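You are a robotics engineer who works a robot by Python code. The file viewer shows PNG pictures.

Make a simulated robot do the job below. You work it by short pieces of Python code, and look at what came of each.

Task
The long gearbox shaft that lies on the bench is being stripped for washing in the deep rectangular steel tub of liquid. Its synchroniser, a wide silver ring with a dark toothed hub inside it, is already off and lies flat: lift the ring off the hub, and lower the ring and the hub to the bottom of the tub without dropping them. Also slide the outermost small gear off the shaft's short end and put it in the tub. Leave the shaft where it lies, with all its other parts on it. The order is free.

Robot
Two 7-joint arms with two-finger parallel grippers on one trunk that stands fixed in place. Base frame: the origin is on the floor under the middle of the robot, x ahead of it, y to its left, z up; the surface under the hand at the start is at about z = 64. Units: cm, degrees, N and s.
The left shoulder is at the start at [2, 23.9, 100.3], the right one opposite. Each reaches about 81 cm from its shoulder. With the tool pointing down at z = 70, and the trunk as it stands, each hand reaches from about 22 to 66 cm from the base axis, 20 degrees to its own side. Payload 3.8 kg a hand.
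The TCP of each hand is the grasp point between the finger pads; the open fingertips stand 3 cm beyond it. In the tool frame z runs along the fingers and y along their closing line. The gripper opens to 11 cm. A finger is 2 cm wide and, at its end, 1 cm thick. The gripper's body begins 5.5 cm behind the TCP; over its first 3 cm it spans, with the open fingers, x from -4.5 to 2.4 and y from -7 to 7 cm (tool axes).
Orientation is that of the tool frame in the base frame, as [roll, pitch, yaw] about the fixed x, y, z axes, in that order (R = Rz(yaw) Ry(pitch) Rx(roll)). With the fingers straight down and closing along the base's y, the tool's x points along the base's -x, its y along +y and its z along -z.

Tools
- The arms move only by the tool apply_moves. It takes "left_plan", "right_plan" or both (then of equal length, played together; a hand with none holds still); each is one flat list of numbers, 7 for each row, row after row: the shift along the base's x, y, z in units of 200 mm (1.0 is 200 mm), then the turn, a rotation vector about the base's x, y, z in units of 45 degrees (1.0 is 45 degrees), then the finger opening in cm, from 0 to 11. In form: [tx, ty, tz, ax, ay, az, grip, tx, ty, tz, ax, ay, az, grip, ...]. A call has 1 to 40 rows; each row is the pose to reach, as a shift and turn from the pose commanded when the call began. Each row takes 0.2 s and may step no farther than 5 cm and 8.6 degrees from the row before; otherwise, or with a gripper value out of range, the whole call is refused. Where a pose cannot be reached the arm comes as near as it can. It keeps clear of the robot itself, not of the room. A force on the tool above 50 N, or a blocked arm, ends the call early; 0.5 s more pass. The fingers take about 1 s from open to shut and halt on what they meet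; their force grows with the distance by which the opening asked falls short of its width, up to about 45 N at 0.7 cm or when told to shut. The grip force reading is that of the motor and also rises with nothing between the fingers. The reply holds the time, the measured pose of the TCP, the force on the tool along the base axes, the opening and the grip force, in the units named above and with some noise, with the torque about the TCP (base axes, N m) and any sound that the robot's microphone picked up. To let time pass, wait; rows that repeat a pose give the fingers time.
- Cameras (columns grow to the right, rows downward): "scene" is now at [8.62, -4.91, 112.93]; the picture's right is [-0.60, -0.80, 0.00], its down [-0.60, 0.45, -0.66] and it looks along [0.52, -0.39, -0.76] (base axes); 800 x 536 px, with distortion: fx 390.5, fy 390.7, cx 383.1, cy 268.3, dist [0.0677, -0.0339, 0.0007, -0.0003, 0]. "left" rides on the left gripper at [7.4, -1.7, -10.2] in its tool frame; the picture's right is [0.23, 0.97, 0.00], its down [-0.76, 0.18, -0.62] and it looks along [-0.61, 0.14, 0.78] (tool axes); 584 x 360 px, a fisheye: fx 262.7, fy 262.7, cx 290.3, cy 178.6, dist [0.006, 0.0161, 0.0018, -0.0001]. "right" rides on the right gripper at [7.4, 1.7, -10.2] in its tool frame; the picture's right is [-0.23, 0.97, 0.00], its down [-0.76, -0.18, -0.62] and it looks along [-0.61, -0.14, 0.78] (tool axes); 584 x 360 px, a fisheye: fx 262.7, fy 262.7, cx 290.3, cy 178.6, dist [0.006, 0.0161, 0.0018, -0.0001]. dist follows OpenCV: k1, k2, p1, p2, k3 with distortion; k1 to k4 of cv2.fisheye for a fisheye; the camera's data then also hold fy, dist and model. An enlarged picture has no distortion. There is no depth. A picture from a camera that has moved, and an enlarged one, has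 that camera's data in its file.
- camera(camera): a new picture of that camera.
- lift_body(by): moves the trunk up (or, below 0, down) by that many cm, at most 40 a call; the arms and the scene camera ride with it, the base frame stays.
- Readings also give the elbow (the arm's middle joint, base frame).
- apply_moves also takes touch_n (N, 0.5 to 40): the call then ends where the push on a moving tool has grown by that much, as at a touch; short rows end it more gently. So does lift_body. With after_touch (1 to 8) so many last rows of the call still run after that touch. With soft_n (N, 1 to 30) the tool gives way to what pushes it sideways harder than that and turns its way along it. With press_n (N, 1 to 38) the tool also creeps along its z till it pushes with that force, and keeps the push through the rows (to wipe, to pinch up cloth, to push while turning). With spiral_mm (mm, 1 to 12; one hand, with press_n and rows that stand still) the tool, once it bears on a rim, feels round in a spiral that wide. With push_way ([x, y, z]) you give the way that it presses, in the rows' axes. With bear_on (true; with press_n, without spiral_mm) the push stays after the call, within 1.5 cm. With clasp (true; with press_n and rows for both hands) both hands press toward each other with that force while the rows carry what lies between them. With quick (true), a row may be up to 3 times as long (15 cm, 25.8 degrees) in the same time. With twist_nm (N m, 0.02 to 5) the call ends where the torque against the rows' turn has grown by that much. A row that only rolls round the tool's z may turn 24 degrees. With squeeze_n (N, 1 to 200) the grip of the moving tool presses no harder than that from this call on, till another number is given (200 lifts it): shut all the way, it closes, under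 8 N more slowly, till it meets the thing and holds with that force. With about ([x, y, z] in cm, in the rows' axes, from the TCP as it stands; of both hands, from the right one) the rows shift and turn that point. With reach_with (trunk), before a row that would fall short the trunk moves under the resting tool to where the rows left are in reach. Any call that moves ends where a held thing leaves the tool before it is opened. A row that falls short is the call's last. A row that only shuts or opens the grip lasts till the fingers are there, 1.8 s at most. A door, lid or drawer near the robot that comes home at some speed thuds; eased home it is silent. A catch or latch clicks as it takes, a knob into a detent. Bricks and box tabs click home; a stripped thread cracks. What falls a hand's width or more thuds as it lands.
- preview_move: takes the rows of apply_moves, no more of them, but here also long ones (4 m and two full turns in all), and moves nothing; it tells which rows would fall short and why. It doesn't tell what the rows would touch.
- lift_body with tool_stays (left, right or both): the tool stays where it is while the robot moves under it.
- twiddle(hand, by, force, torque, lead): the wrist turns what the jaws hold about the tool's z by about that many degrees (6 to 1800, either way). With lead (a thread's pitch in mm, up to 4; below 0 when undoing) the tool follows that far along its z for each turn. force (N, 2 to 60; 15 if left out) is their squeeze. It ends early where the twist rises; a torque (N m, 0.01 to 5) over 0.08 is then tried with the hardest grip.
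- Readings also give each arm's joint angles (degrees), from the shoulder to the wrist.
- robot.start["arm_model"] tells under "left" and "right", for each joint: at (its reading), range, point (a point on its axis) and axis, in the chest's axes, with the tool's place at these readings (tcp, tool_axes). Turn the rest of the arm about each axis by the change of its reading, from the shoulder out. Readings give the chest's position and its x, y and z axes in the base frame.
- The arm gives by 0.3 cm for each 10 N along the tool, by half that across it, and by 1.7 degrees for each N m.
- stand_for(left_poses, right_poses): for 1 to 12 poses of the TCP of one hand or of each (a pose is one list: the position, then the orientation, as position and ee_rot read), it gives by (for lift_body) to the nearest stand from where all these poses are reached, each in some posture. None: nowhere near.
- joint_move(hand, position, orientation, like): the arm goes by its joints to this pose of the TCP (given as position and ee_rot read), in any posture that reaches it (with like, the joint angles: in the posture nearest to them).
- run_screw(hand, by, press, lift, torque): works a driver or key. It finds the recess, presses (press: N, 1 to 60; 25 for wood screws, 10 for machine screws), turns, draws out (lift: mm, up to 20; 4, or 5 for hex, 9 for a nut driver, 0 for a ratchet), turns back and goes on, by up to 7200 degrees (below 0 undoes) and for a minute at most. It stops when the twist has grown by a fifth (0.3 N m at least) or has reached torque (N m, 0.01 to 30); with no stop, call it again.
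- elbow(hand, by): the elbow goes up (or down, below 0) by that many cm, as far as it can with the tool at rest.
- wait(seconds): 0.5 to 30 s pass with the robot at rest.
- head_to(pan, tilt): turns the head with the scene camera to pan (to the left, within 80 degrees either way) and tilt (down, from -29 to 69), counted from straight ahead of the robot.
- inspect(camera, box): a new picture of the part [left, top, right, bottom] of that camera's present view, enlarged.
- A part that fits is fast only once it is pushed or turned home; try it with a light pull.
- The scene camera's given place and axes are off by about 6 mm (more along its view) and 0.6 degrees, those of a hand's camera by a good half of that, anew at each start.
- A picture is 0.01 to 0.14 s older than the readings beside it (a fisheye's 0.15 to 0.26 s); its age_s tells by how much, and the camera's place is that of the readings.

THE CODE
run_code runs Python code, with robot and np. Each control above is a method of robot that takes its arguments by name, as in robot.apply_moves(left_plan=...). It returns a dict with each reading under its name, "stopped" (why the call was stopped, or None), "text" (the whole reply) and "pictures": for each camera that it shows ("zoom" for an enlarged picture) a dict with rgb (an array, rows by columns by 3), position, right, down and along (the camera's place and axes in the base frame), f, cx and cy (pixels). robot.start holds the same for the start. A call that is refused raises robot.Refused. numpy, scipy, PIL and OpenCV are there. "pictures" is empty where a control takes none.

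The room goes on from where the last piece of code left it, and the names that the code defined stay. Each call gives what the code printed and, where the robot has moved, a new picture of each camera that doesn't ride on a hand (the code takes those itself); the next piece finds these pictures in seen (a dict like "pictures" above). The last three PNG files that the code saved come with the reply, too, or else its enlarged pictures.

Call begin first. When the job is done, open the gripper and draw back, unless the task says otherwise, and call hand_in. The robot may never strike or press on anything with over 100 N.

Request:
begin()

```text
The code runs in /workdir/runs/start0.
time: 0.0
left_position: [35.34, -5.4, 97.27]
left_ee_rot: [-180.0, 0.1, 180.0]
left_ft_force: [-0.1, 0.1, 0.0]
left_moment: [-0.01, 0.03, -0.01]
left_width: 11.0
left_grasp_force: 0.0
left_joint angles: [93.3, 0.7, -64.6, 92.7, 95.0, -115.2, 93.9]
left_elbow: [34.35, 21.51, 103.55]
right_position: [35.06, -46.67, 99.48]
right_ee_rot: [-180.0, 0.0, -179.9]
right_ft_force: [0.4, -0.1, -0.7]
right_moment: [0.01, 0.01, -0.02]
right_width: 10.98
right_grasp_force: 0.1
right_joint angles: [126.2, 79.0, -98.5, 100.9, 102.5, -115.2, 24.2]
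right_elbow: [9.82, -54.86, 105.23]
trunk travel left (down, up): [-10.0, 47.0]
chest position: [0.02, -0.04, 100.42]
chest axes: [[1.0, 0.0, 0.0], [0.0, 1.0, 0.0], [0.0, 0.0, 1.0]]
head pan, tilt: [-37.0, 49.1]
at 0 s; pictures: scene
```

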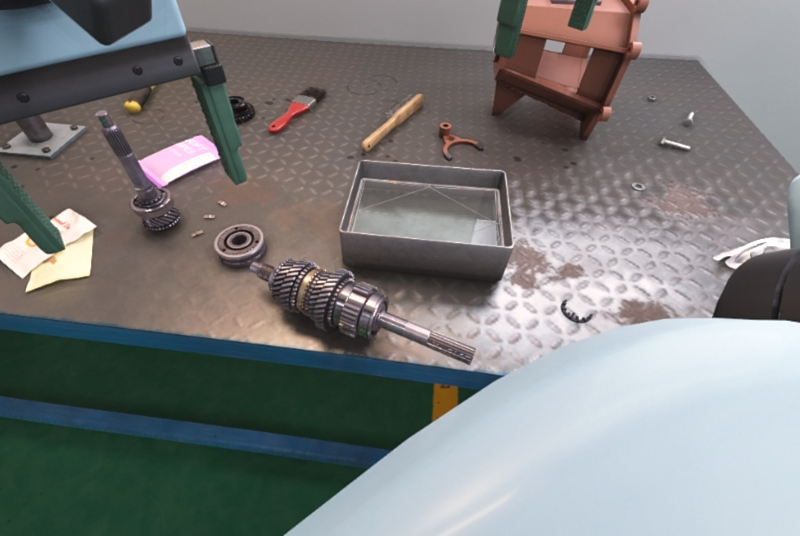

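```python
import numpy as np, cv2
from PIL import Image
print(robot.start.keys())
print(robot.start['arm_model'])
for k,v in robot.start['pictures'].items():
    print(k,{a:b for a,b in v.items() if a!='rgb'})
r=robot.inspect(camera='scene',box=[190,190,390,350]); z=r['pictures']['zoom']; Image.fromarray(z['rgb']).save('z1.png')
print({a:b for a,b in z.items() if a!='rgb'}, z['rgb'].shape)
for c in ['left','right']:
    r=robot.camera(camera=c); p=r['pictures'][c]; Image.fromarray(p['rgb']).save(c+'.png')
    print({a:b for a,b in p.items() if a!='rgb'})
```

```text
dict_keys(['stopped', 'text', 'time', 'left_position', 'left_ee_rot', 'left_ft_force', 'left_moment', 'left_width', 'left_grasp_force', 'left_joint angles', 'left_elbow', 'right_position', 'right_ee_rot', 'right_ft_force', 'right_moment', 'right_width', 'right_grasp_force', 'right_joint angles', 'right_elbow', 'trunk travel left (down, up)', 'chest position', 'chest axes', 'head pan, tilt', 'pictures', 'arm_model'])
{'left': {'at': [93.35, 0.75, -64.63, 92.73, 94.99, -115.17, 93.86], 'range': [[-66.0, 170.0], [-23.0, 147.0], [-147.0, 147.0], [2.0, 144.0], [-164.0, 164.0], [-115.0, 115.0], [-172.0, 172.0]], 'point': [[2.0, 16.98, 0.0], [2.0, 23.88, 0.0], [11.65, 24.01, 0.56], [34.14, 21.63, 3.15], [36.51, 12.94, 7.43], [35.28, -5.33, 16.04], [35.28, -5.33, 10.54]], 'axis': [[0.0, -1.0, 0.0], [-0.0584, 0.0, 0.9983], [-0.9982, -0.0131, -0.0584], [0.0584, -0.4285, -0.9017], [0.0607, 0.9031, -0.4252], [-0.9977, 0.0671, 0.0001], [0.0001, -0.0001, 1.0]], 'slides': [False, False, False, False, False, False, False], 'tcp': [35.28, -5.33, -2.96], 'tool_axes': [[-1.0, -0.0001, 0.0001], [-0.0001, 1.0, 0.0001], [-0.0001, 0.0001, -1.0]]}, 'right': {'at': [126.21, 78.95, -98.49, 100.93, 102.55, -115.17, 24.18], 'range': [[-66.0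, 170.0], [-23.0, 147.0], [-147.0, 147.0], [2.0, 144.0], [-164.0, 164.0], [-115.0, 115.0], [-172.0, 172.0]], 'point': [[2.0, -16.98, 0.0], [2.0, -23.88, 0.0], [3.5, -33.37, 1.09], [9.56, -54.96, 4.99], [18.36, -54.16, 9.62], [35.06, -46.63, 18.21], [35.06, -46.64, 12.71]], 'axis': [[0.0, -1.0, 0.0], [0.5908, 0.0, -0.8068], [0.1546, -0.9815, 0.1132], [-0.4673, 0.0283, 0.8836], [0.8254, 0.3721, 0.4246], [0.4108, -0.9117, 0.0006], [-0.0004, -0.0009, -1.0]], 'slides': [False, False, False, False, False, False, False], 'tcp': [35.05, -46.65, -0.79], 'tool_axes': [[-1.0, -0.0012, 0.0004], [-0.0012, 1.0, -0.0009], [-0.0004, -0.0009, -1.0]]}}
scene {'position': array([  8.62,  -4.91, 112.93]), 'right': array([-0.6015, -0.7989,  0.    ]), 'down': array([-0.6037,  0.4545, -0.655 ]), 'along': array([ 0.5232, -0.394 , -0.7557]), 'f': 390.5, 'cx': 383.1, 'cy': 268.3, 'fy': 390.7, 'dist': array([ 0.0677, -0.0339,  0.0007, -0.0003,  0.    ]), 'model': 'radial', 'age_s': 0.036}
right {'position': array([ 27.62, -44.78, 109.69]), 'right': array([ 0.2284,  0.9735, -0.0011]), 'down': array([ 0.7617, -0.178 ,  0.623 ]), 'along': array([ 0.6064, -0.1431, -0.7822]), 'f': 262.7, 'cx': 290.3, 'cy': 178.6, 'fy': 262.7, 'dist': array([ 0.006 ,  0.0161,  0.0018, -0.0001]), 'model': 'fisheye', 'age_s': 0.156}
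left {'position': array([ 27.86,  -7.11, 107.61]), 'right': array([-0.2276,  0.9737, -0.0018]), 'down': array([0.7621, 0.1793, 0.6221]), 'along': array([ 0.606 ,  0.1402, -0.783 ]), 'f': 262.7, 'cx': 290.3, 'cy': 178.6, 'fy': 262.7, 'dist': array([ 0.006 ,  0.0161,  0.0018, -0.0001]), 'model': 'fisheye', 'age_s': 0.161}
{'position': array([  8.62,  -4.91, 112.93]), 'right': array([-0.6015, -0.7989,  0.    ]), 'down': array([-0.6037,  0.4545, -0.655 ]), 'along': array([ 0.5232, -0.394 , -0.7557]), 'f': 1316.7, 'cx': 709.2, 'cy': 263.0, 'age_s': 0.036} (538, 800, 3)
{'position': array([ 27.86,  -7.11, 107.61]), 'right': array([-0.2276,  0.9737, -0.0018]), 'down': array([0.7621, 0.1793, 0.6221]), 'along': array([ 0.606 ,  0.1402, -0.783 ]), 'f': 262.7, 'cx': 290.3, 'cy': 178.6, 'fy': 262.7, 'dist': array([ 0.006 ,  0.0161,  0.0018, -0.0001]), 'model': 'fisheye', 'age_s': 0.161}
{'position': array([ 27.62, -44.78, 109.69]), 'right': array([ 0.2284,  0.9735, -0.0011]), 'down': array([ 0.7617, -0.178 ,  0.623 ]), 'along': array([ 0.6064, -0.1431, -0.7822]), 'f': 262.7, 'cx': 290.3, 'cy': 178.6, 'fy': 262.7, 'dist': array([ 0.006 ,  0.0161,  0.0018, -0.0001]), 'model': 'fisheye', 'age_s': 0.156}
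at 0 s; pictures: z1.png, left.png, right.png
```

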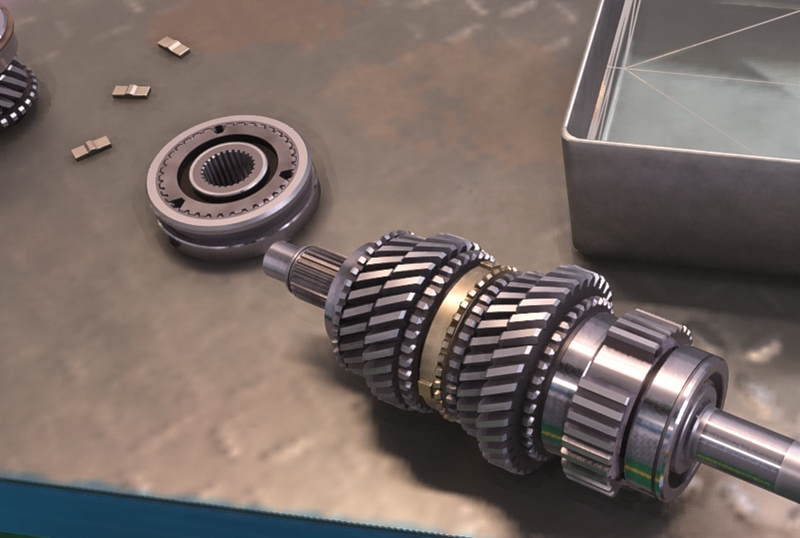

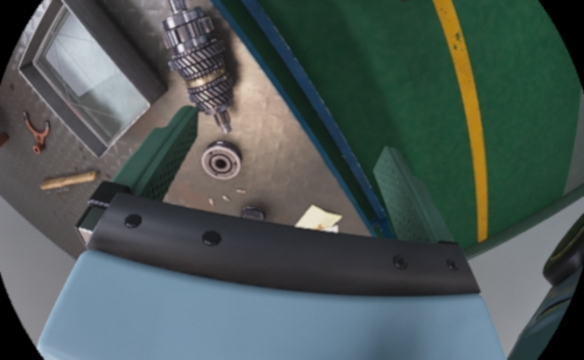

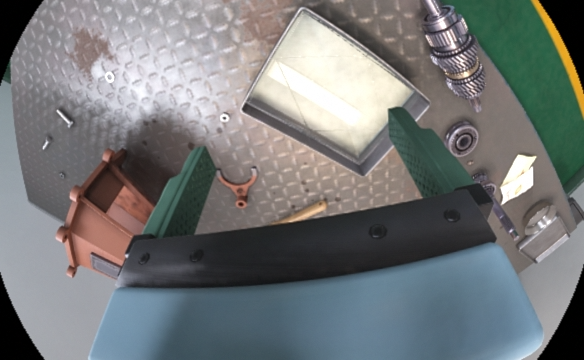

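```python
from scipy.spatial.transform import Rotation as Rot
def ray(p,u,v):
    pts=np.array([[[u,v]]],float)
    K=np.array([[p['f'],0,p['cx']],[0,p.get('fy',p['f']),p['cy']],[0,0,1]])
    m=p.get('model')
    if m=='fisheye': xy=cv2.fisheye.undistortPoints(pts,K,np.array(p['dist']))[0,0]
    elif m=='radial': xy=cv2.undistortPoints(pts,K,np.array(p['dist']))[0,0]
    else: xy=np.array([(u-p['cx'])/p['f'],(v-p['cy'])/p['f']])
    d=xy[0]*np.array(p['right'])+xy[1]*np.array(p['down'])+np.array(p['along'])
    return np.array(p['position'],float),d/np.linalg.norm(d)
def onz(p,u,v,z):
    o,d=ray(p,u,v); return o+d*(z-o[2])/d[2]
def proj(p,P):
    P=np.atleast_2d(np.array(P,float))-p['position']
    c=np.stack([P@p['right'],P@p['down'],P@p['along']],1)
    K=np.array([[p['f'],0,p['cx']],[0,p.get('fy',p['f']),p['cy']],[0,0,1]])
    m=p.get('model')
    if m=='fisheye': return cv2.fisheye.projectPoints(c[None],np.zeros(3),np.zeros(3),K,np.array(p['dist']))[0].reshape(-1,2)
    if m=='radial': return cv2.projectPoints(c,np.zeros(3),np.zeros(3),K,np.array(p['dist']))[0].reshape(-1,2)
    return np.stack([c[:,0]/c[:,2]*p['f']+p['cx'],c[:,1]/c[:,2]*p['f']+p['cy']],1)
def tri(*obs):
    A=np.zeros((3,3));b=np.zeros(3);rs=[]
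    for p,u,v in obs:
        o,d=ray(p,u,v);M=np.eye(3)-np.outer(d,d);A+=M;b+=M@o;rs.append((o,M))
    X=np.linalg.solve(A,b)
    return X.round(2),[round(float(np.linalg.norm(M@(X-o))),2) for o,M in rs]
def zoom(cam,box,name):
    z=robot.inspect(camera=cam,box=box)['pictures']['zoom']; Image.fromarray(z['rgb']).save(name+'.png'); return z
def snap(cam,name=None,s=1):
    p=robot.camera(camera=cam)['pictures'][cam]
    im=Image.fromarray(p['rgb'])
    if s!=1: im=im.resize((im.width*s,im.height*s),Image.LANCZOS)
    im.save((name or cam)+'.png'); return p
np.set_printoptions(precision=2,suppress=True)
S0=robot.start['pictures']['scene']; Z1=z
Zl=zoom('left',[150,30,290,200],'zl')
Zr=zoom('right',[400,0,520,180],'zr')
Zt=zoom('scene',[320,140,540,300],'zt')
```

```text
at 0 s; pictures: zl.png, zr.png, zt.png
```

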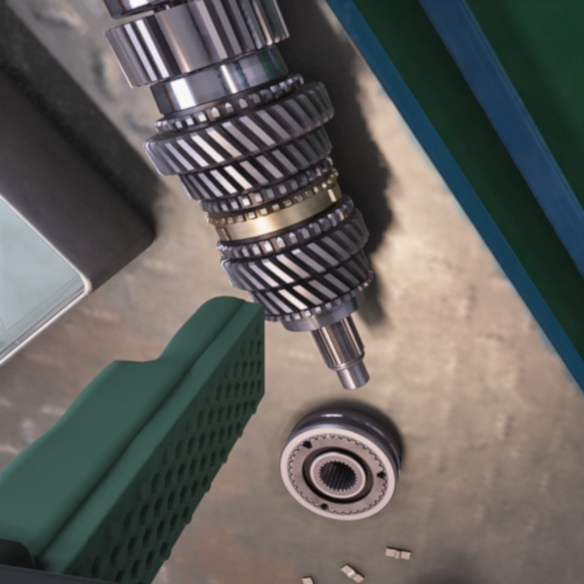

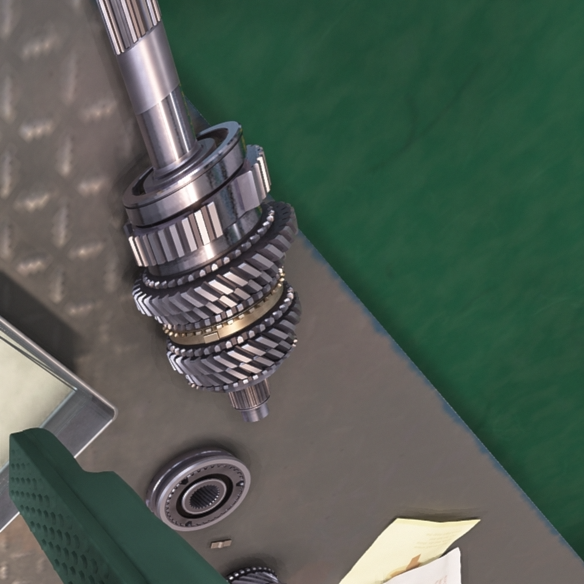

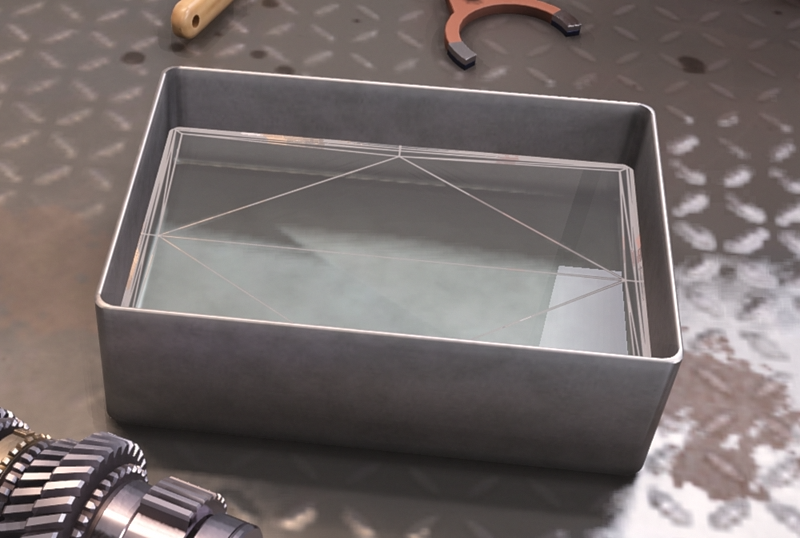

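```python
L0=robot.camera(camera='left')['pictures']['left'];R0=robot.camera(camera='right')['pictures']['right']
print('sync',tri((Z1,229,167),(Zl,338,476),(Zr,207,495)))
print('tip',tri((Z1,272,258),(Zl,356,381),(Zr,258,412)))
print('key',tri((Z1,92,147),(Zl,398,553)))
print('key2',tri((Z1,131,92),(Zl,352,573)))
print('tub near-left',tri((Zt,97,303),(R0,431,101),(Zl,91,288)))
print('tub far-left',tri((Zt,167,67),(R0,362,176),(L0,99,157)))
print('tub far-right',tri((Zt,653,106),(R0,241,109),(L0,19,68)))
print('tub near-right',tri((Zt,682,361),(R0,301,7)))
for n,(u,v) in dict(longend=(473,355),edge1=(0,314),edge2=(500,376),inshaft=(161,222),intop=(101,113)).items():
    print(n,onz(S0,u,v,64),onz(S0,u,v,68))
Zs=zoom('scene',[240,240,340,330],'zs')
```

```text
sync (array([ 58.98, -13.7 ,  67.33]), [0.22, 0.3, 0.11])
tip (array([ 50.57, -12.71,  68.98]), [0.34, 0.34, 0.11])
key (array([64.23, -8.87, 67.69]), [0.1, 0.1])
key2 (array([ 66.81, -11.91,  67.85]), [0.13, 0.13])
tub near-left (array([ 46.21, -25.41,  72.38]), [0.3, 0.2, 0.1])
tub far-left (array([ 59.22, -38.38,  72.12]), [0.52, 0.16, 0.46])
tub far-right (array([ 41.36, -55.81,  72.49]), [0.23, 0.05, 0.27])
tub near-right (array([ 28.76, -43.63,  72.05]), [0.0, 0.0])
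longend [ 22.35 -30.82  64.  ] [ 21.23 -28.7   68.  ]
edge1 [69.13 19.56 64.  ] [64.19 17.56 68.  ]
edge2 [ 18.06 -31.45  64.  ] [ 17.29 -29.28  68.  ]
inshaft [75.56 -4.98 64.  ] [70.09 -4.97 68.  ]
intop [123.39  -5.8   64.  ] [114.01  -5.73  68.  ]
at 0 s; pictures: zs.png
```

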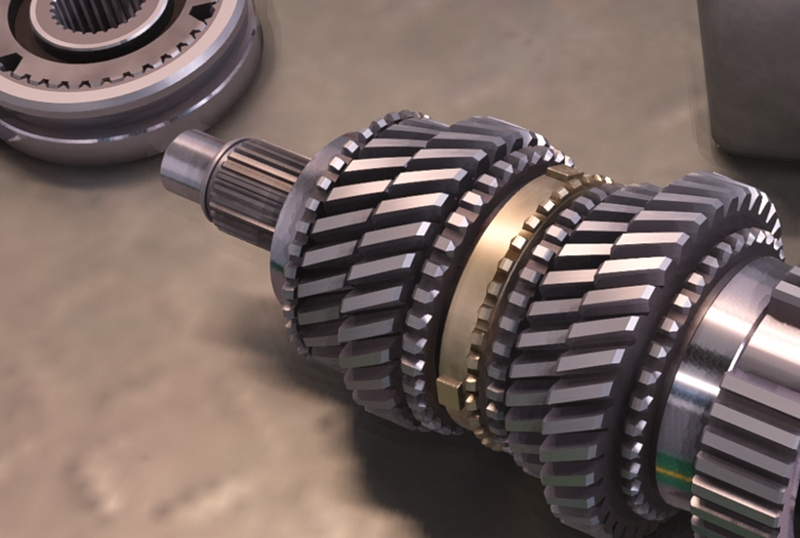

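```python
last=robot.start
def st(r=None,h=None):
    r=r or last
    for hh in ([h] if h else ['left','right']):
        print(hh,'pos',r[hh+'_position'],'rot',r[hh+'_ee_rot'],'F',r[hh+'_ft_force'],'M',r[hh+'_moment'],'w',r[hh+'_width'],'gf',r[hh+'_grasp_force'])
    if r.get('stopped'): print('STOPPED',r['stopped'])
    for l in r['text'].split('\n'):
        if not l.startswith(('left_','right_','time','trunk','chest','head')): print('  >',l)
def pose(h):
    return np.array(last[h+'_position'],float),Rot.from_euler('xyz',last[h+'_ee_rot'],degrees=True)
def down(yaw,tilt=0,roll=0):
    # tilt>0: fingertips swing forward (along yaw direction)
    return Rot.from_euler('z',yaw,degrees=True)*Rot.from_euler('y',-tilt,degrees=True)*Rot.from_euler('x',roll,degrees=True)*Rot.from_euler('xyz',[180,0,180],degrees=True)
G={'left':11.,'right':11.}
def rows(h,pos=None,R=None,d=None,grip=None,step=2.5,astep=6,n=None,hold=0,ease=True):
    p0,R0=pose(h)
    dp=np.array(d,float) if d is not None else (np.zeros(3) if pos is None else np.array(pos,float)-p0)
    rv=np.zeros(3) if R is None else (R*R0.inv()).as_rotvec(degrees=True)
    g=G[h] if grip is None else grip
    k=1.5 if ease else 1
    if n is None: n=int(min(40-hold,max(1,np.ceil(k*np.linalg.norm(dp)/step),np.ceil(k*np.linalg.norm(rv)/astep))))
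    out=[]
    for i in range(1,n+1):
        s=i/n
        if ease: s=3*s*s-2*s**3
        out+=list(dp*s/20)+list(rv*s/45)+[g]
    out+=out[-7:]*hold
    return [float(x) for x in out]
def mv(h,pos=None,R=None,d=None,grip=None,step=2.5,astep=6,n=None,hold=0,ease=True,quiet=False,**kw):
    global last
    pl=rows(h,pos,R,d,grip,step,astep,n,hold,ease)
    last=robot.apply_moves(**{h+'_plan':pl},**kw)
    if grip is not None: G[h]=grip
    if not quiet: st(last,h)
    return last
def pv(h,pos=None,R=None,d=None):
    print(robot.preview_move(**{h+'_plan':rows(h,pos,R,d,step=4)})['text'])
def eul(R): return [float(x) for x in R.as_euler('xyz',degrees=True)]
pv('left',[32,22,92],down(-30))
mv('left',[32,22,92],down(-30))
pv('right',[50,-16,86],down(28))
print(robot.stand_for(right_poses=[[59,-13.7,68]+eul(down(28)),[59,-13.7,80]+eul(down(28)),[46,-15,70]+eul(down(28)),[44,-41,68]+eul(down(45))])['text'])
```

```text
every row is in reach
left pos [31.83, 22.15, 92.0] rot [180.0, 0.0, 150.0] F [-0.1, 0.0, -0.5] M [-0.01, -0.02, 0.0] w 11.0 gf 0.0
  > left joints allow a turn about the tool's z of: [220.0, -130.0]
every row is in reach
by: -10.0
at 4 s; pictures: scene
```

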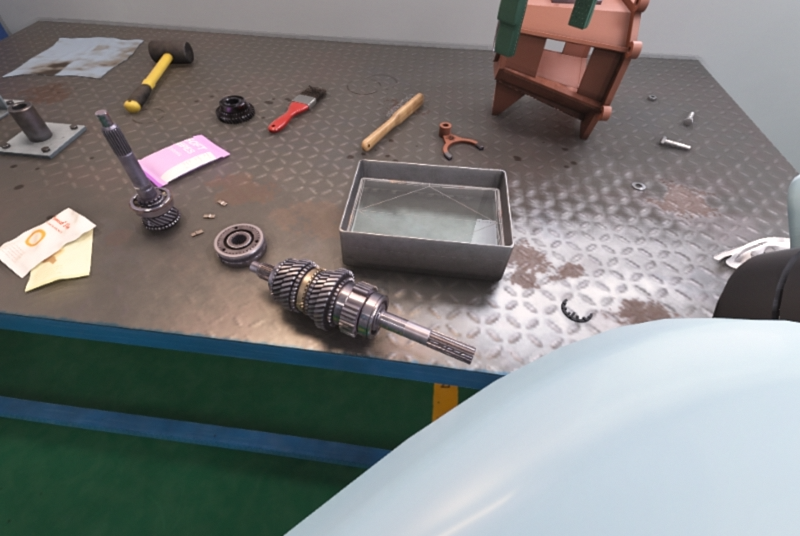

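```python
S00=seen['scene']
last=robot.lift_body(by=-10); st()
pv('right',[50,-16,86],down(28))
mv('right',[50,-16,86],down(28))
print(last['right_joint angles'],last['right_elbow'])
robot.wait(seconds=0.5)
R1=snap('right','r1',2)
```

```text
left pos [31.88, 22.11, 82.11] rot [180.0, 0.0, 150.0] F [0.0, -0.3, -0.3] M [-0.01, -0.01, 0.04] w 11.0 gf 0.1
right pos [35.07, -46.69, 89.6] rot [-179.9, 0.0, -179.9] F [0.0, -0.4, -0.6] M [0.01, -0.04, 0.0] w 10.98 gf 0.0
every row is in reach
right pos [50.01, -15.99, 85.86] rot [-180.0, -0.2, -152.1] F [-0.4, -0.4, 0.3] M [-0.02, 0.01, 0.02] w 10.98 gf 0.1
  > right joints allow a turn about the tool's z of: [160.0, -190.0]
[112.0, 29.5, -97.7, 81.4, 108.3, -96.3, 23.6] [29.81, -37.44, 100.72]
at 11 s; pictures: scene, r1.png
```

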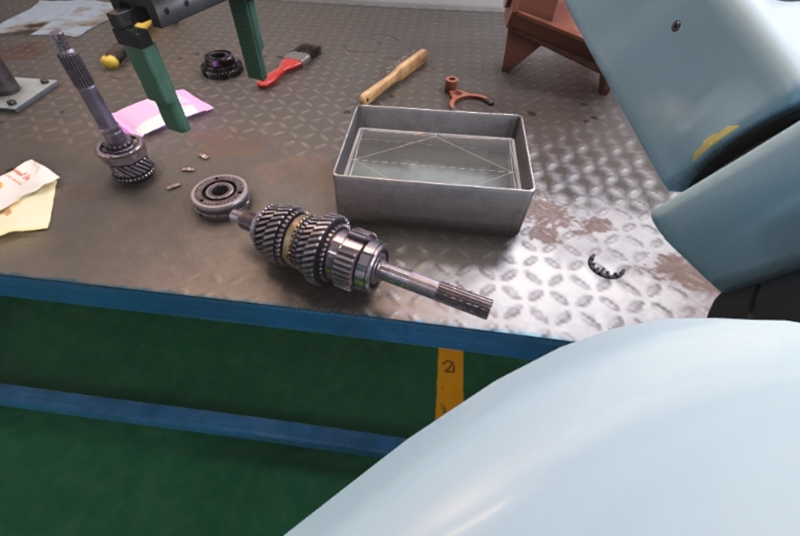

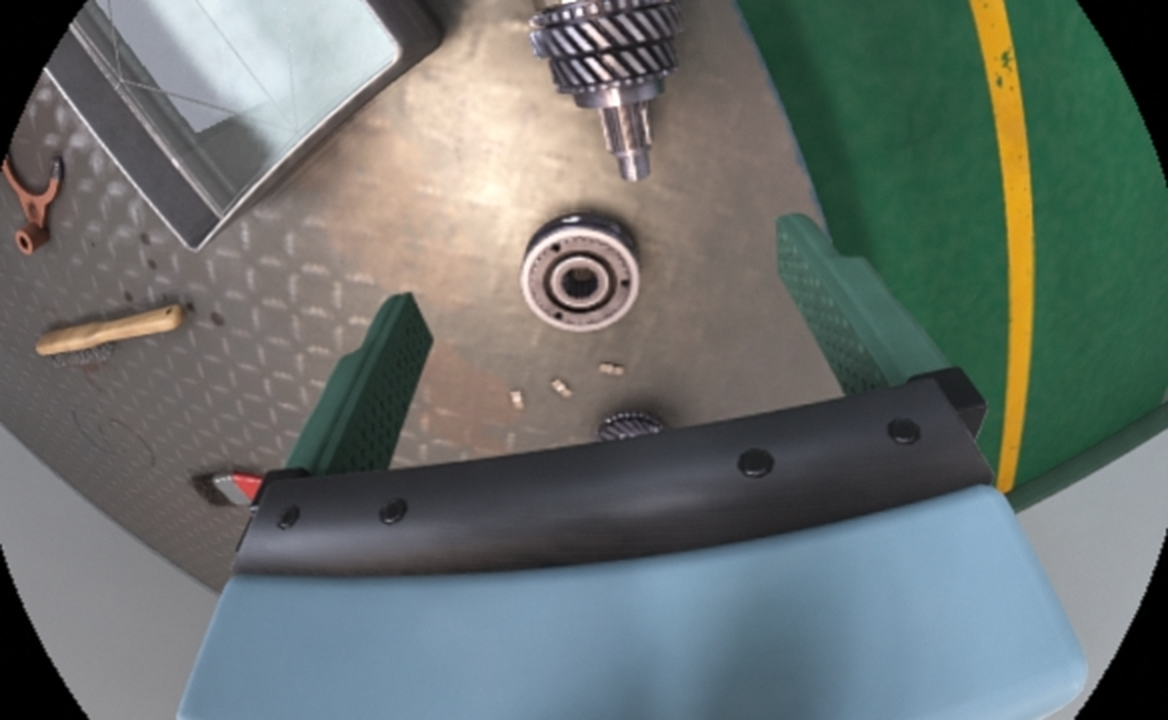

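```python
S1=seen['scene']
A1=zoom('right',[245,90,345,190],'a1')
A2=zoom('right',[255,0,355,100],'a2')
mv('right',[45,-18,80],down(28))
robot.wait(seconds=0.5)
A3=zoom('right',[240,20,380,160],'a3')
```

```text
right pos [44.99, -18.1, 80.08] rot [179.9, 0.3, -152.0] F [-0.8, 1.1, -0.5] M [0.03, -0.05, 0.03] w 10.98 gf 0.0
  > right joints allow a turn about the tool's z of: [140.0, -200.0]
at 13 s; pictures: scene, a1.png, a2.png, a3.png
```

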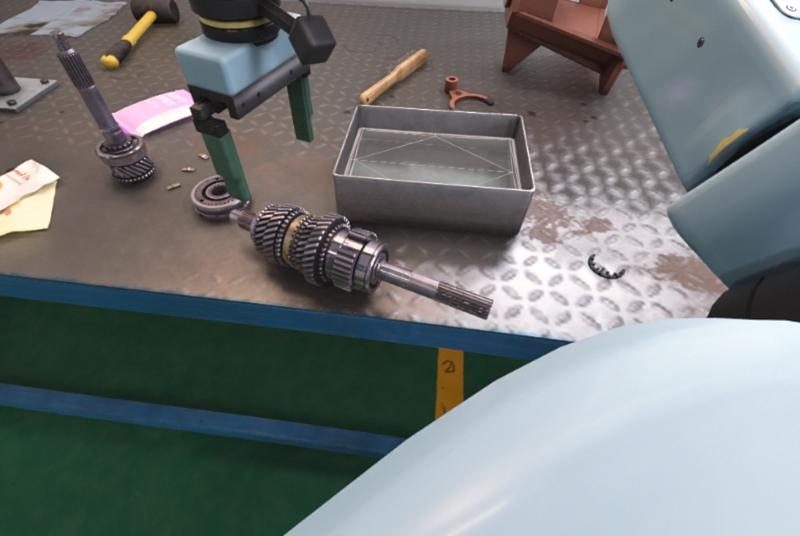

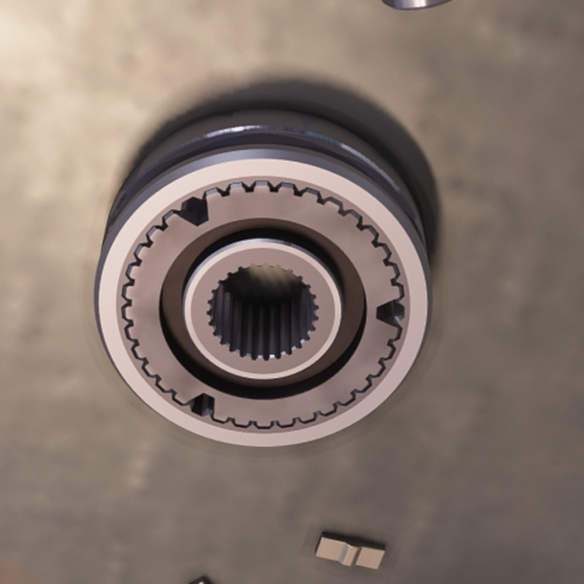

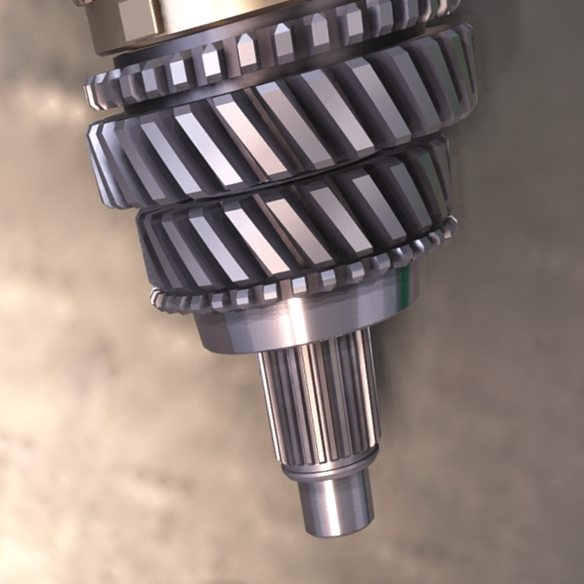

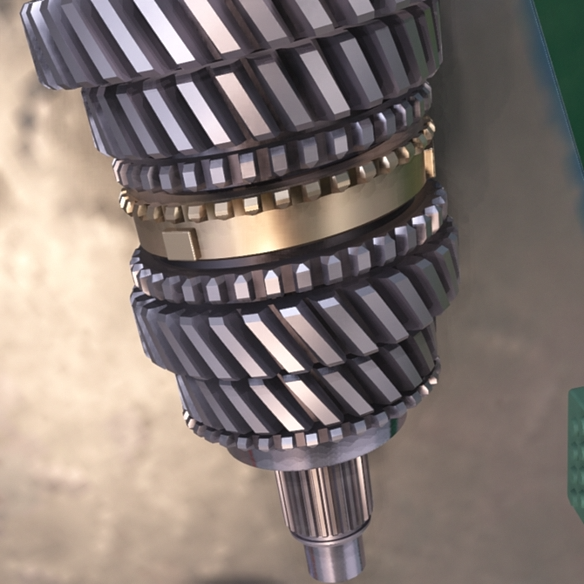

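```python
def zoom_at(cam,P,half,name,asp=1):
    p=robot.camera(camera=cam)['pictures'][cam]
    u,v=proj(p,P)[0]; H,W=p['rgb'].shape[:2]
    box=[int(max(0,u-half*asp)),int(max(0,v-half)),int(min(W,u+half*asp)),int(min(H,v+half))]
    return zoom(cam,box,name)
print(tri((Z1,229,167),(Zl,338,476),(Zr,207,495),(A1,263,311)))
mv('right',[54,-17,79],down(55)); robot.wait(seconds=0.5)
B1=zoom_at('right',[59,-13.7,67],65,'b1')
mv('right',[56,-11,79],down(-30)); robot.wait(seconds=0.5)
B2=zoom_at('right',[59,-13.7,67],65,'b2')
mv('right',[58.5,-13.7,77],down(0)); robot.wait(seconds=0.5)
B3=zoom_at('right',[59,-13.7,67],65,'b3')
print(last['right_joint angles'])
```

```text
(array([ 58.92, -13.68,  67.36]), [0.23, 0.28, 0.16, 0.09])
right pos [54.1, -16.83, 79.03] rot [-179.8, -0.1, -125.0] F [0.1, -0.5, 0.7] M [0.0, -0.01, 0.01] w 10.98 gf 0.2
  > right joints allow a turn about the tool's z of: [180.0, -160.0]
right pos [56.04, -11.12, 79.04] rot [180.0, 0.0, 150.2] F [0.2, 0.9, -0.5] M [0.0, 0.01, -0.02] w 10.98 gf 0.0
  > right joints allow a turn about the tool's z of: [100.0, -240.0]
right pos [58.3, -13.67, 76.93] rot [179.9, -0.3, 179.7] F [-0.7, 0.0, 0.0] M [-0.01, -0.02, -0.02] w 10.98 gf 0.1
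  > right joints allow a turn about the tool's z of: [140.0, -210.0]
[101.2, 15.8, -102.1, 55.4, 104.3, -88.9, 38.7]
at 23 s; pictures: scene, b1.png, b2.png, b3.png
```

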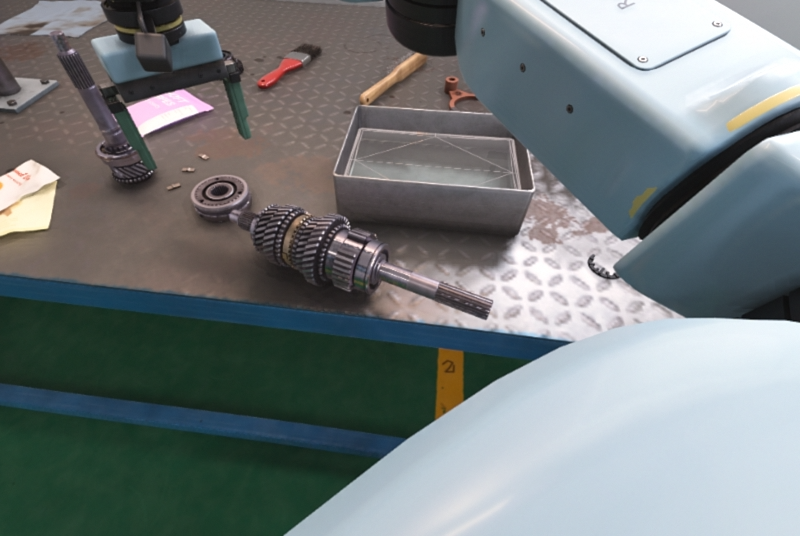

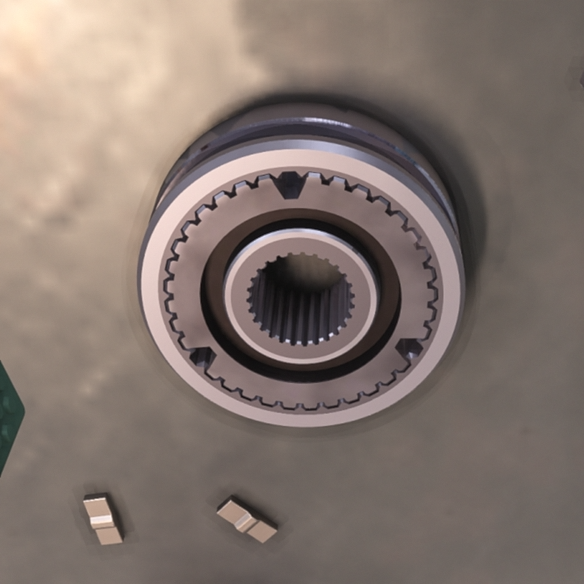

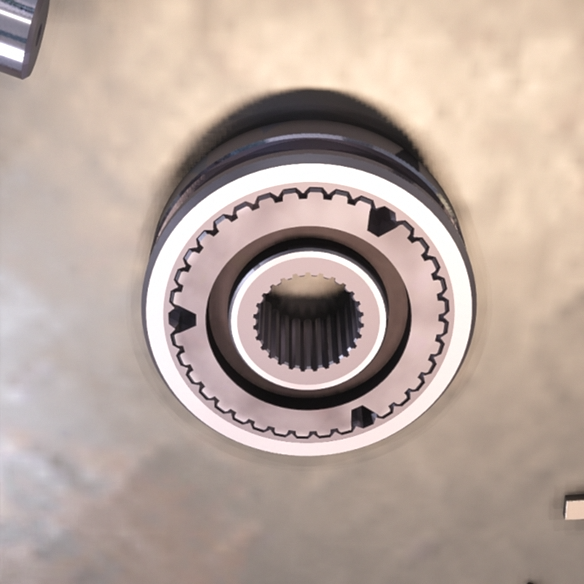

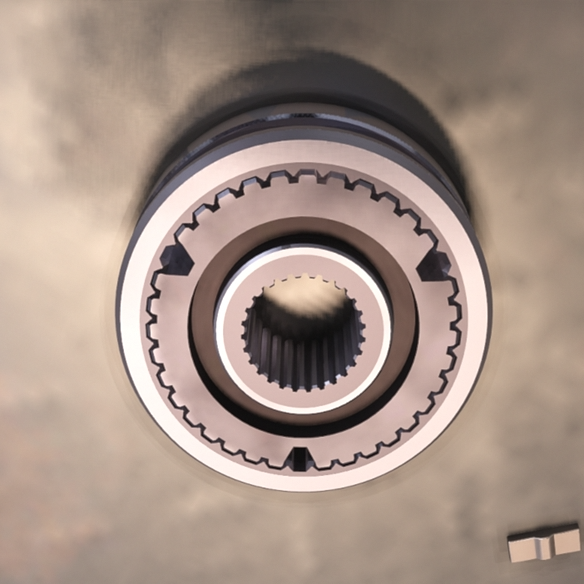

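```python
print('boss',tri((A1,263,311),(B1,301,298),(B2,308,322),(B3,303,332)))
print('key',tri((A1,350,551),(B3,544,545)))
print('key2',tri((B1,247,520),(Z1,131,92),(Zl,352,573)))
def circ(P):
    P=np.array(P);A=np.c_[2*P[:,:2],np.ones(len(P))];s=np.linalg.lstsq(A,(P[:,:2]**2).sum(1),rcond=None)[0]
    return s[:2].round(2),round(float(np.sqrt(s[2]+s[0]**2+s[1]**2)),2)
E={'A1':(A1,[(99,300),(263,159),(427,300),(263,446)]),'B1':(B1,[(141,285),(302,149),(461,290),(302,426)]),'B2':(B2,[(146,310),(309,164),(472,310),(309,456)]),'B3':(B3,[(120,315),(304,140),(488,315),(304,491)])}
for z in [66.5,67,67.3,67.6]:
    print(z,[circ([onz(p,u,v,z) for u,v in pts]) for p,pts in E.values()])
Zs1=zoom('scene',[180,165,270,230],'zs1')
```

```text
boss (array([ 59.3 , -13.63,  66.7 ]), [0.13, 0.33, 0.27, 0.14])
key (array([66.6 , -9.17, 65.55]), [0.11, 0.11])
key2 (array([ 63.5 , -11.64,  70.31]), [0.75, 0.26, 0.64])
66.5 [(array([ 59.37, -13.48]), 3.8), (array([ 59.07, -13.62]), 3.81), (array([ 59.7 , -13.83]), 3.8), (array([ 59.58, -13.65]), 3.76)]
67 [(array([ 59.09, -13.55]), 3.74), (array([ 58.83, -13.8 ]), 3.73), (array([ 59.49, -13.65]), 3.71), (array([ 59.37, -13.6 ]), 3.67)]
67.3 [(array([ 58.92, -13.6 ]), 3.7), (array([ 58.69, -13.91]), 3.68), (array([ 59.36, -13.55]), 3.66), (array([ 59.25, -13.58]), 3.62)]
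67.6 [(array([ 58.75, -13.64]), 3.66), (array([ 58.54, -14.02]), 3.63), (array([ 59.24, -13.44]), 3.61), (array([ 59.12, -13.55]), 3.56)]
at 23 s; pictures: zs1.png
```

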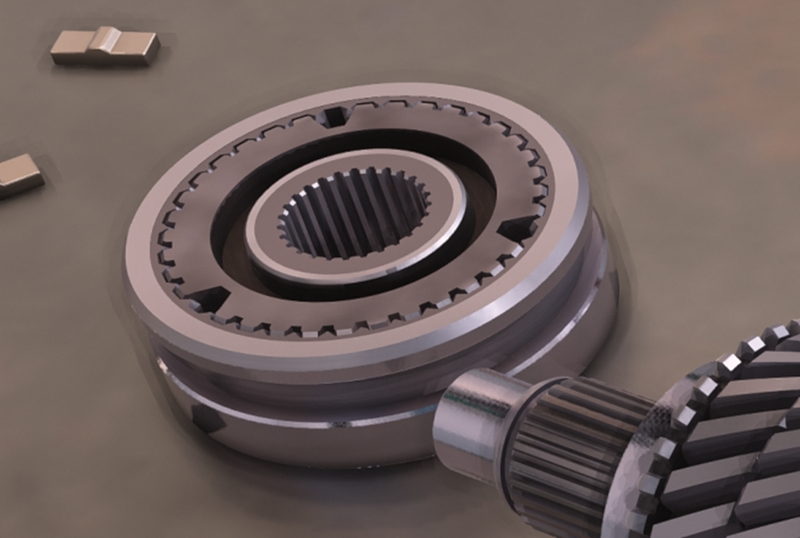

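```python
from scipy.optimize import least_squares
def corr(p,c):
    M=np.stack([p['right'],p['down'],p['along']],1)
    M2=M@Rot.from_rotvec(c[3:],degrees=True).as_matrix()
    q=dict(p);q['position']=np.array(p['position'])+M@c[:3];q['right'],q['down'],q['along']=M2.T
    return q
OBS=[('right',A1,dict(boss=(263,311),a=(201,220),b=(378,313),c=(206,396),k1=(350,551))),
('right',B1,dict(boss=(301,298),a=(291,198),b=(399,344),c=(212,350),k2=(247,520),k3=(102,519))),
('right',B2,dict(boss=(308,322),a=(196,320),b=(376,232),c=(360,407))),
('right',B3,dict(boss=(303,332),a=(188,270),b=(421,272),c=(300,447),k1=(544,545))),
('right',Zr,dict(boss=(207,495),k1=(221,544))),
('right',R1,dict(k1=(305.3,183.8),k2=(280.3,193.3),k3=(258.3,199.3))),
('scene',Z1,dict(boss=(229,167),k1=(92,147),k2=(131,92),k3=(173,46))),
('scene',Zs1,dict(boss=(355,212),k2=(106,41),c=(336,125),b=(222,291),a=(500,227))),
('left',Zl,dict(boss=(338,476),k1=(398,553),k2=(352,573)))]
def BA(OBS,init):
    names=sorted({k for _,_,o in OBS for k in o});cams=['right','scene','left']
    def f(x):
        C={c:x[6*i:6*i+6] for i,c in enumerate(cams)};P={n:x[18+3*i:21+3*i] for i,n in enumerate(names)};r=[]
        for c,p,o in OBS:
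            q=corr(p,C[c])
            for n,(u,v) in o.items():
                oo,d=ray(q,u,v);e=P[n]-oo; r+=list((e-d*(e@d))/0.08)
        for c in cams: r+=list(C[c]/(0.5 if c=='scene' else 0.25))
        return np.array(r)
    x0=np.r_[np.zeros(18),np.concatenate([init.get(n,[60,-13,66]) for n in names])]
    s=least_squares(f,x0,loss='soft_l1');x=s.x
    print('rms',np.sqrt(np.mean(f(x)**2)))
    return {c:x[6*i:6*i+6] for i,c in enumerate(cams)},{n:x[18+3*i:21+3*i] for i,n in enumerate(names)}
CAL,PTS=BA(OBS,{})
print(CAL);print(PTS)
for z in [66.5,66.8,67]:
    print(z,[circ([onz(corr(p,CAL['right']),u,v,z) for u,v in pts]) for p,pts in E.values()])
```

```text
rms 4.286814865428356
{'right': array([-0.36,  0.02, -0.01,  0.23, -0.25, -0.15]), 'scene': array([ 0.19,  0.22, -0.23, -0.05,  0.44,  0.  ]), 'left': array([-0.18,  0.01,  0.06,  0.04, -0.14,  0.02])}
{'a': array([ 57.44, -15.97,  66.57]), 'b': array([ 58.61, -11.48,  66.6 ]), 'boss': array([ 59.18, -14.08,  66.7 ]), 'c': array([ 61.85, -14.77,  66.6 ]), 'k1': array([67.34, -9.48, 64.39]), 'k2': array([ 68.53, -12.56,  65.86]), 'k3': array([ 65.65, -14.9 ,  69.8 ])}
66.5 [(array([ 59.36, -14.03]), 3.79), (array([ 59.31, -14.05]), 3.8), (array([ 59.29, -14.11]), 3.79), (array([ 59.38, -14.09]), 3.76)]
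66.8 [(array([ 59.19, -14.07]), 3.75), (array([ 59.17, -14.16]), 3.75), (array([ 59.17, -14.01]), 3.73), (array([ 59.26, -14.06]), 3.7)]
67 [(array([ 59.08, -14.1 ]), 3.73), (array([ 59.07, -14.23]), 3.72), (array([ 59.08, -13.94]), 3.7), (array([ 59.18, -14.04]), 3.67)]
at 23 s; pictures: none, as the robot has not moved
```

```python
for c,p,o in OBS:
    for n,(u,v) in o.items():
        if n.startswith('k'): print(c,n,onz(corr(p,CAL[c]),u,v,64.4))
OB2=[(c,p,{k:v for k,v in o.items() if k not in('k2','k3')}) for c,p,o in OBS]
CAL,PTS=BA(OB2,{})
print(CAL);print(PTS)
for z in [66.5,66.8]:
    print(z,[circ([onz(corr(p,CAL['right']),u,v,z) for u,v in pts]) for p,pts in E.values()])
```

```text
right k1 [67.31 -9.42 64.4 ]
right k2 [67.3 -9.5 64.4]
right k3 [ 70.24 -12.81  64.4 ]
right k1 [67.32 -9.51 64.4 ]
right k1 [67.45 -9.48 64.4 ]
right k1 [67.23 -9.54 64.4 ]
right k2 [ 70.16 -12.84  64.4 ]
right k3 [ 72.41 -16.04  64.4 ]
scene k1 [67.46 -9.49 64.4 ]
scene k2 [ 70.4  -12.74  64.4 ]
scene k3 [ 72.74 -16.1   64.4 ]
scene k2 [ 70.56 -12.84  64.4 ]
left k1 [67.24 -9.44 64.4 ]
left k2 [ 70.21 -12.78  64.4 ]
rms 0.38730116373983775
{'right': array([-0.2 , -0.08, -0.08,  0.14, -0.51, -0.21]), 'scene': array([ 0.22, -0.02,  0.09, -0.37,  0.31, -0.09]), 'left': array([-0.1 , -0.02, -0.02,  0.01, -0.12,  0.02])}
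{'a': array([ 57.46, -15.95,  66.37]), 'b': array([ 58.64, -11.43,  66.4 ]), 'boss': array([ 59.25, -14.04,  66.46]), 'c': array([ 61.93, -14.74,  66.36]), 'k1': array([67.59, -9.4 , 64.  ])}
66.5 [(array([ 59.31, -14.04]), 3.8), (array([ 59.24, -14.07]), 3.81), (array([ 59.27, -14.04]), 3.79), (array([ 59.32, -14.02]), 3.76)]
66.8 [(array([ 59.14, -14.08]), 3.76), (array([ 59.1 , -14.18]), 3.76), (array([ 59.14, -13.93]), 3.74), (array([ 59.2 , -13.99]), 3.71)]
at 23 s; pictures: none, as the robot has not moved
```

```python
OBS[1]=('right',B1,dict(boss=(301,298),a=(291,198),b=(399,344),c=(212,350),k1=(247,520),k2=(102,519)))
CAL,PTS=BA(OBS,{})
print(CAL);print(PTS)
cs=lambda p:corr(p,CAL['scene']);cr=lambda p:corr(p,CAL['right']);cl=lambda p:corr(p,CAL['left'])
print('tub near-left',tri((cs(Zt),97,303),(cr(R0),431,101),(cl(Zl),91,288),(cr(R1),202,26)))
print('tub far-left',tri((cs(Zt),167,67),(cr(R0),362,176),(cl(L0),99,157),(cr(R1),98,125)))
print('tub far-right',tri((cs(Zt),653,106),(cr(R0),241,109),(cl(L0),19,68)))
print('tub near-right',tri((cs(Zt),682,361),(cr(R0),301,7)))
mv('right',[54,-22,88],down(-10))
mv('right',[44,-41,90],down(-45)); robot.wait(seconds=0.5)
T1=snap('right','t1',2); print(last['right_joint angles'],last['right_elbow'])
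```

```text
rms 0.3772089505368775
{'right': array([-0.25, -0.08, -0.09,  0.08, -0.4 , -0.26]), 'scene': array([ 0.02,  0.02,  0.13, -0.29,  0.45, -0.05]), 'left': array([-0.12, -0.01, -0.01, -0.  , -0.14,  0.03])}
{'a': array([ 57.46, -15.94,  66.44]), 'b': array([ 58.63, -11.44,  66.47]), 'boss': array([ 59.22, -14.04,  66.56]), 'c': array([ 61.92, -14.73,  66.43]), 'k1': array([67.44, -9.42, 64.22]), 'k2': array([ 70.36, -12.76,  64.26]), 'k3': array([ 72.6 , -16.02,  64.27])}
tub near-left (array([ 46.27, -25.76,  71.78]), [0.11, 0.31, 0.19, 0.18])
tub far-left (array([ 59.52, -38.92,  71.4 ]), [0.24, 0.11, 0.3, 0.27])
tub far-right (array([ 41.3 , -56.57,  71.97]), [0.12, 0.03, 0.09])
tub near-right (array([ 28.47, -44.14,  71.57]), [0.02, 0.02])
right pos [54.13, -21.81, 87.98] rot [-179.8, 0.3, 170.3] F [0.6, -0.4, -0.5] M [-0.02, -0.01, -0.03] w 10.98 gf 0.1
  > right joints allow a turn about the tool's z of: [130.0, -220.0]
right pos [43.68, -41.12, 89.83] rot [179.6, 0.2, 135.1] F [0.0, 0.2, 1.0] M [0.02, -0.01, 0.03] w 10.98 gf 0.1
  > right joints allow a turn about the tool's z of: [100.0, -240.0]
[124.7, 61.9, -104.9, 87.7, 105.5, -106.1, 70.9] [17.12, -51.05, 99.76]
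at 29 s; pictures: scene, t1.png
```

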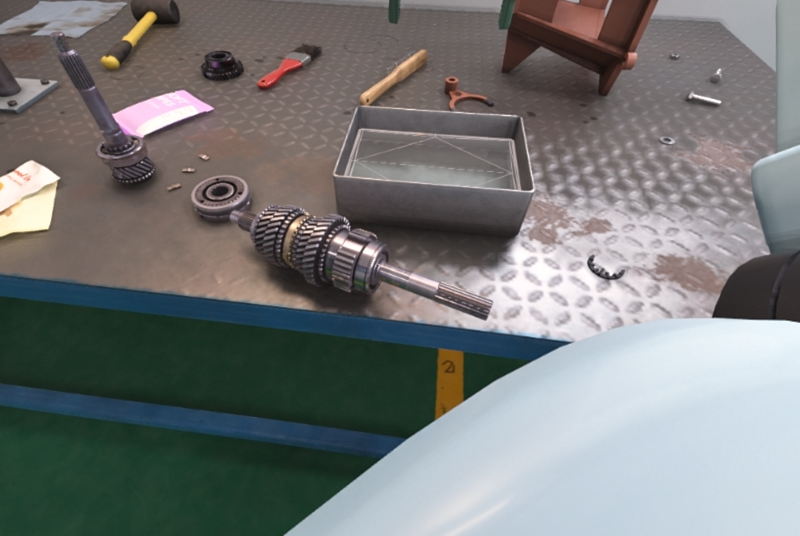

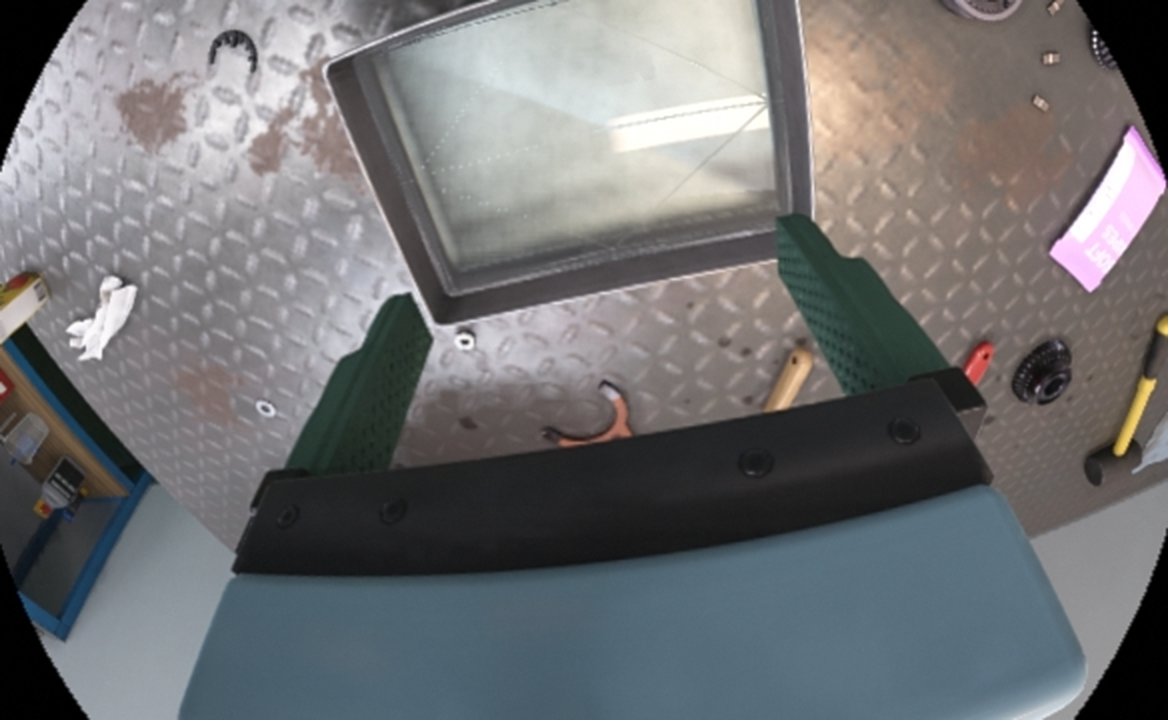

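```python
print('tub',onz(cr(T1),325/2,66/2,71.7),onz(cr(T1),436/2,326/2,71.7))
SY=np.array([59.25,-14.05])
mv('right',[54,-22,86],down(0))
mv('right',[*SY,74],down(15))
mv('right',[*SY,68.5],down(15),step=1.2)
robot.wait(seconds=0.5)
p=snap('right','r2',2)
last=robot.wait(seconds=0.5); st(last,'right')
```

```text
tub [ 28.59 -43.94  71.7 ] [ 41.53 -56.75  71.7 ]
right pos [54.22, -22.03, 86.24] rot [-179.8, -0.3, 179.8] F [-0.6, -0.8, 0.0] M [0.01, 0.0, -0.02] w 10.98 gf 0.0
  > right joints allow a turn about the tool's z of: [140.0, -210.0]
right pos [59.33, -14.0, 73.87] rot [179.9, -0.2, -165.4] F [-0.4, 0.5, -0.6] M [0.0, 0.0, 0.02] w 10.98 gf 0.1
  > right joints allow a turn about the tool's z of: [150.0, -190.0]
right pos [59.25, -14.07, 68.56] rot [-180.0, 0.5, -164.8] F [-0.1, 0.4, -0.4] M [-0.04, 0.01, 0.02] w 10.98 gf 0.0
  > right joints allow a turn about the tool's z of: [150.0, -190.0]
right pos [59.27, -14.09, 68.56] rot [-180.0, 0.5, -164.8] F [-0.3, -0.9, 0.5] M [0.01, 0.0, 0.0] w 10.98 gf 0.1
at 37 s; pictures: scene, r2.png
```

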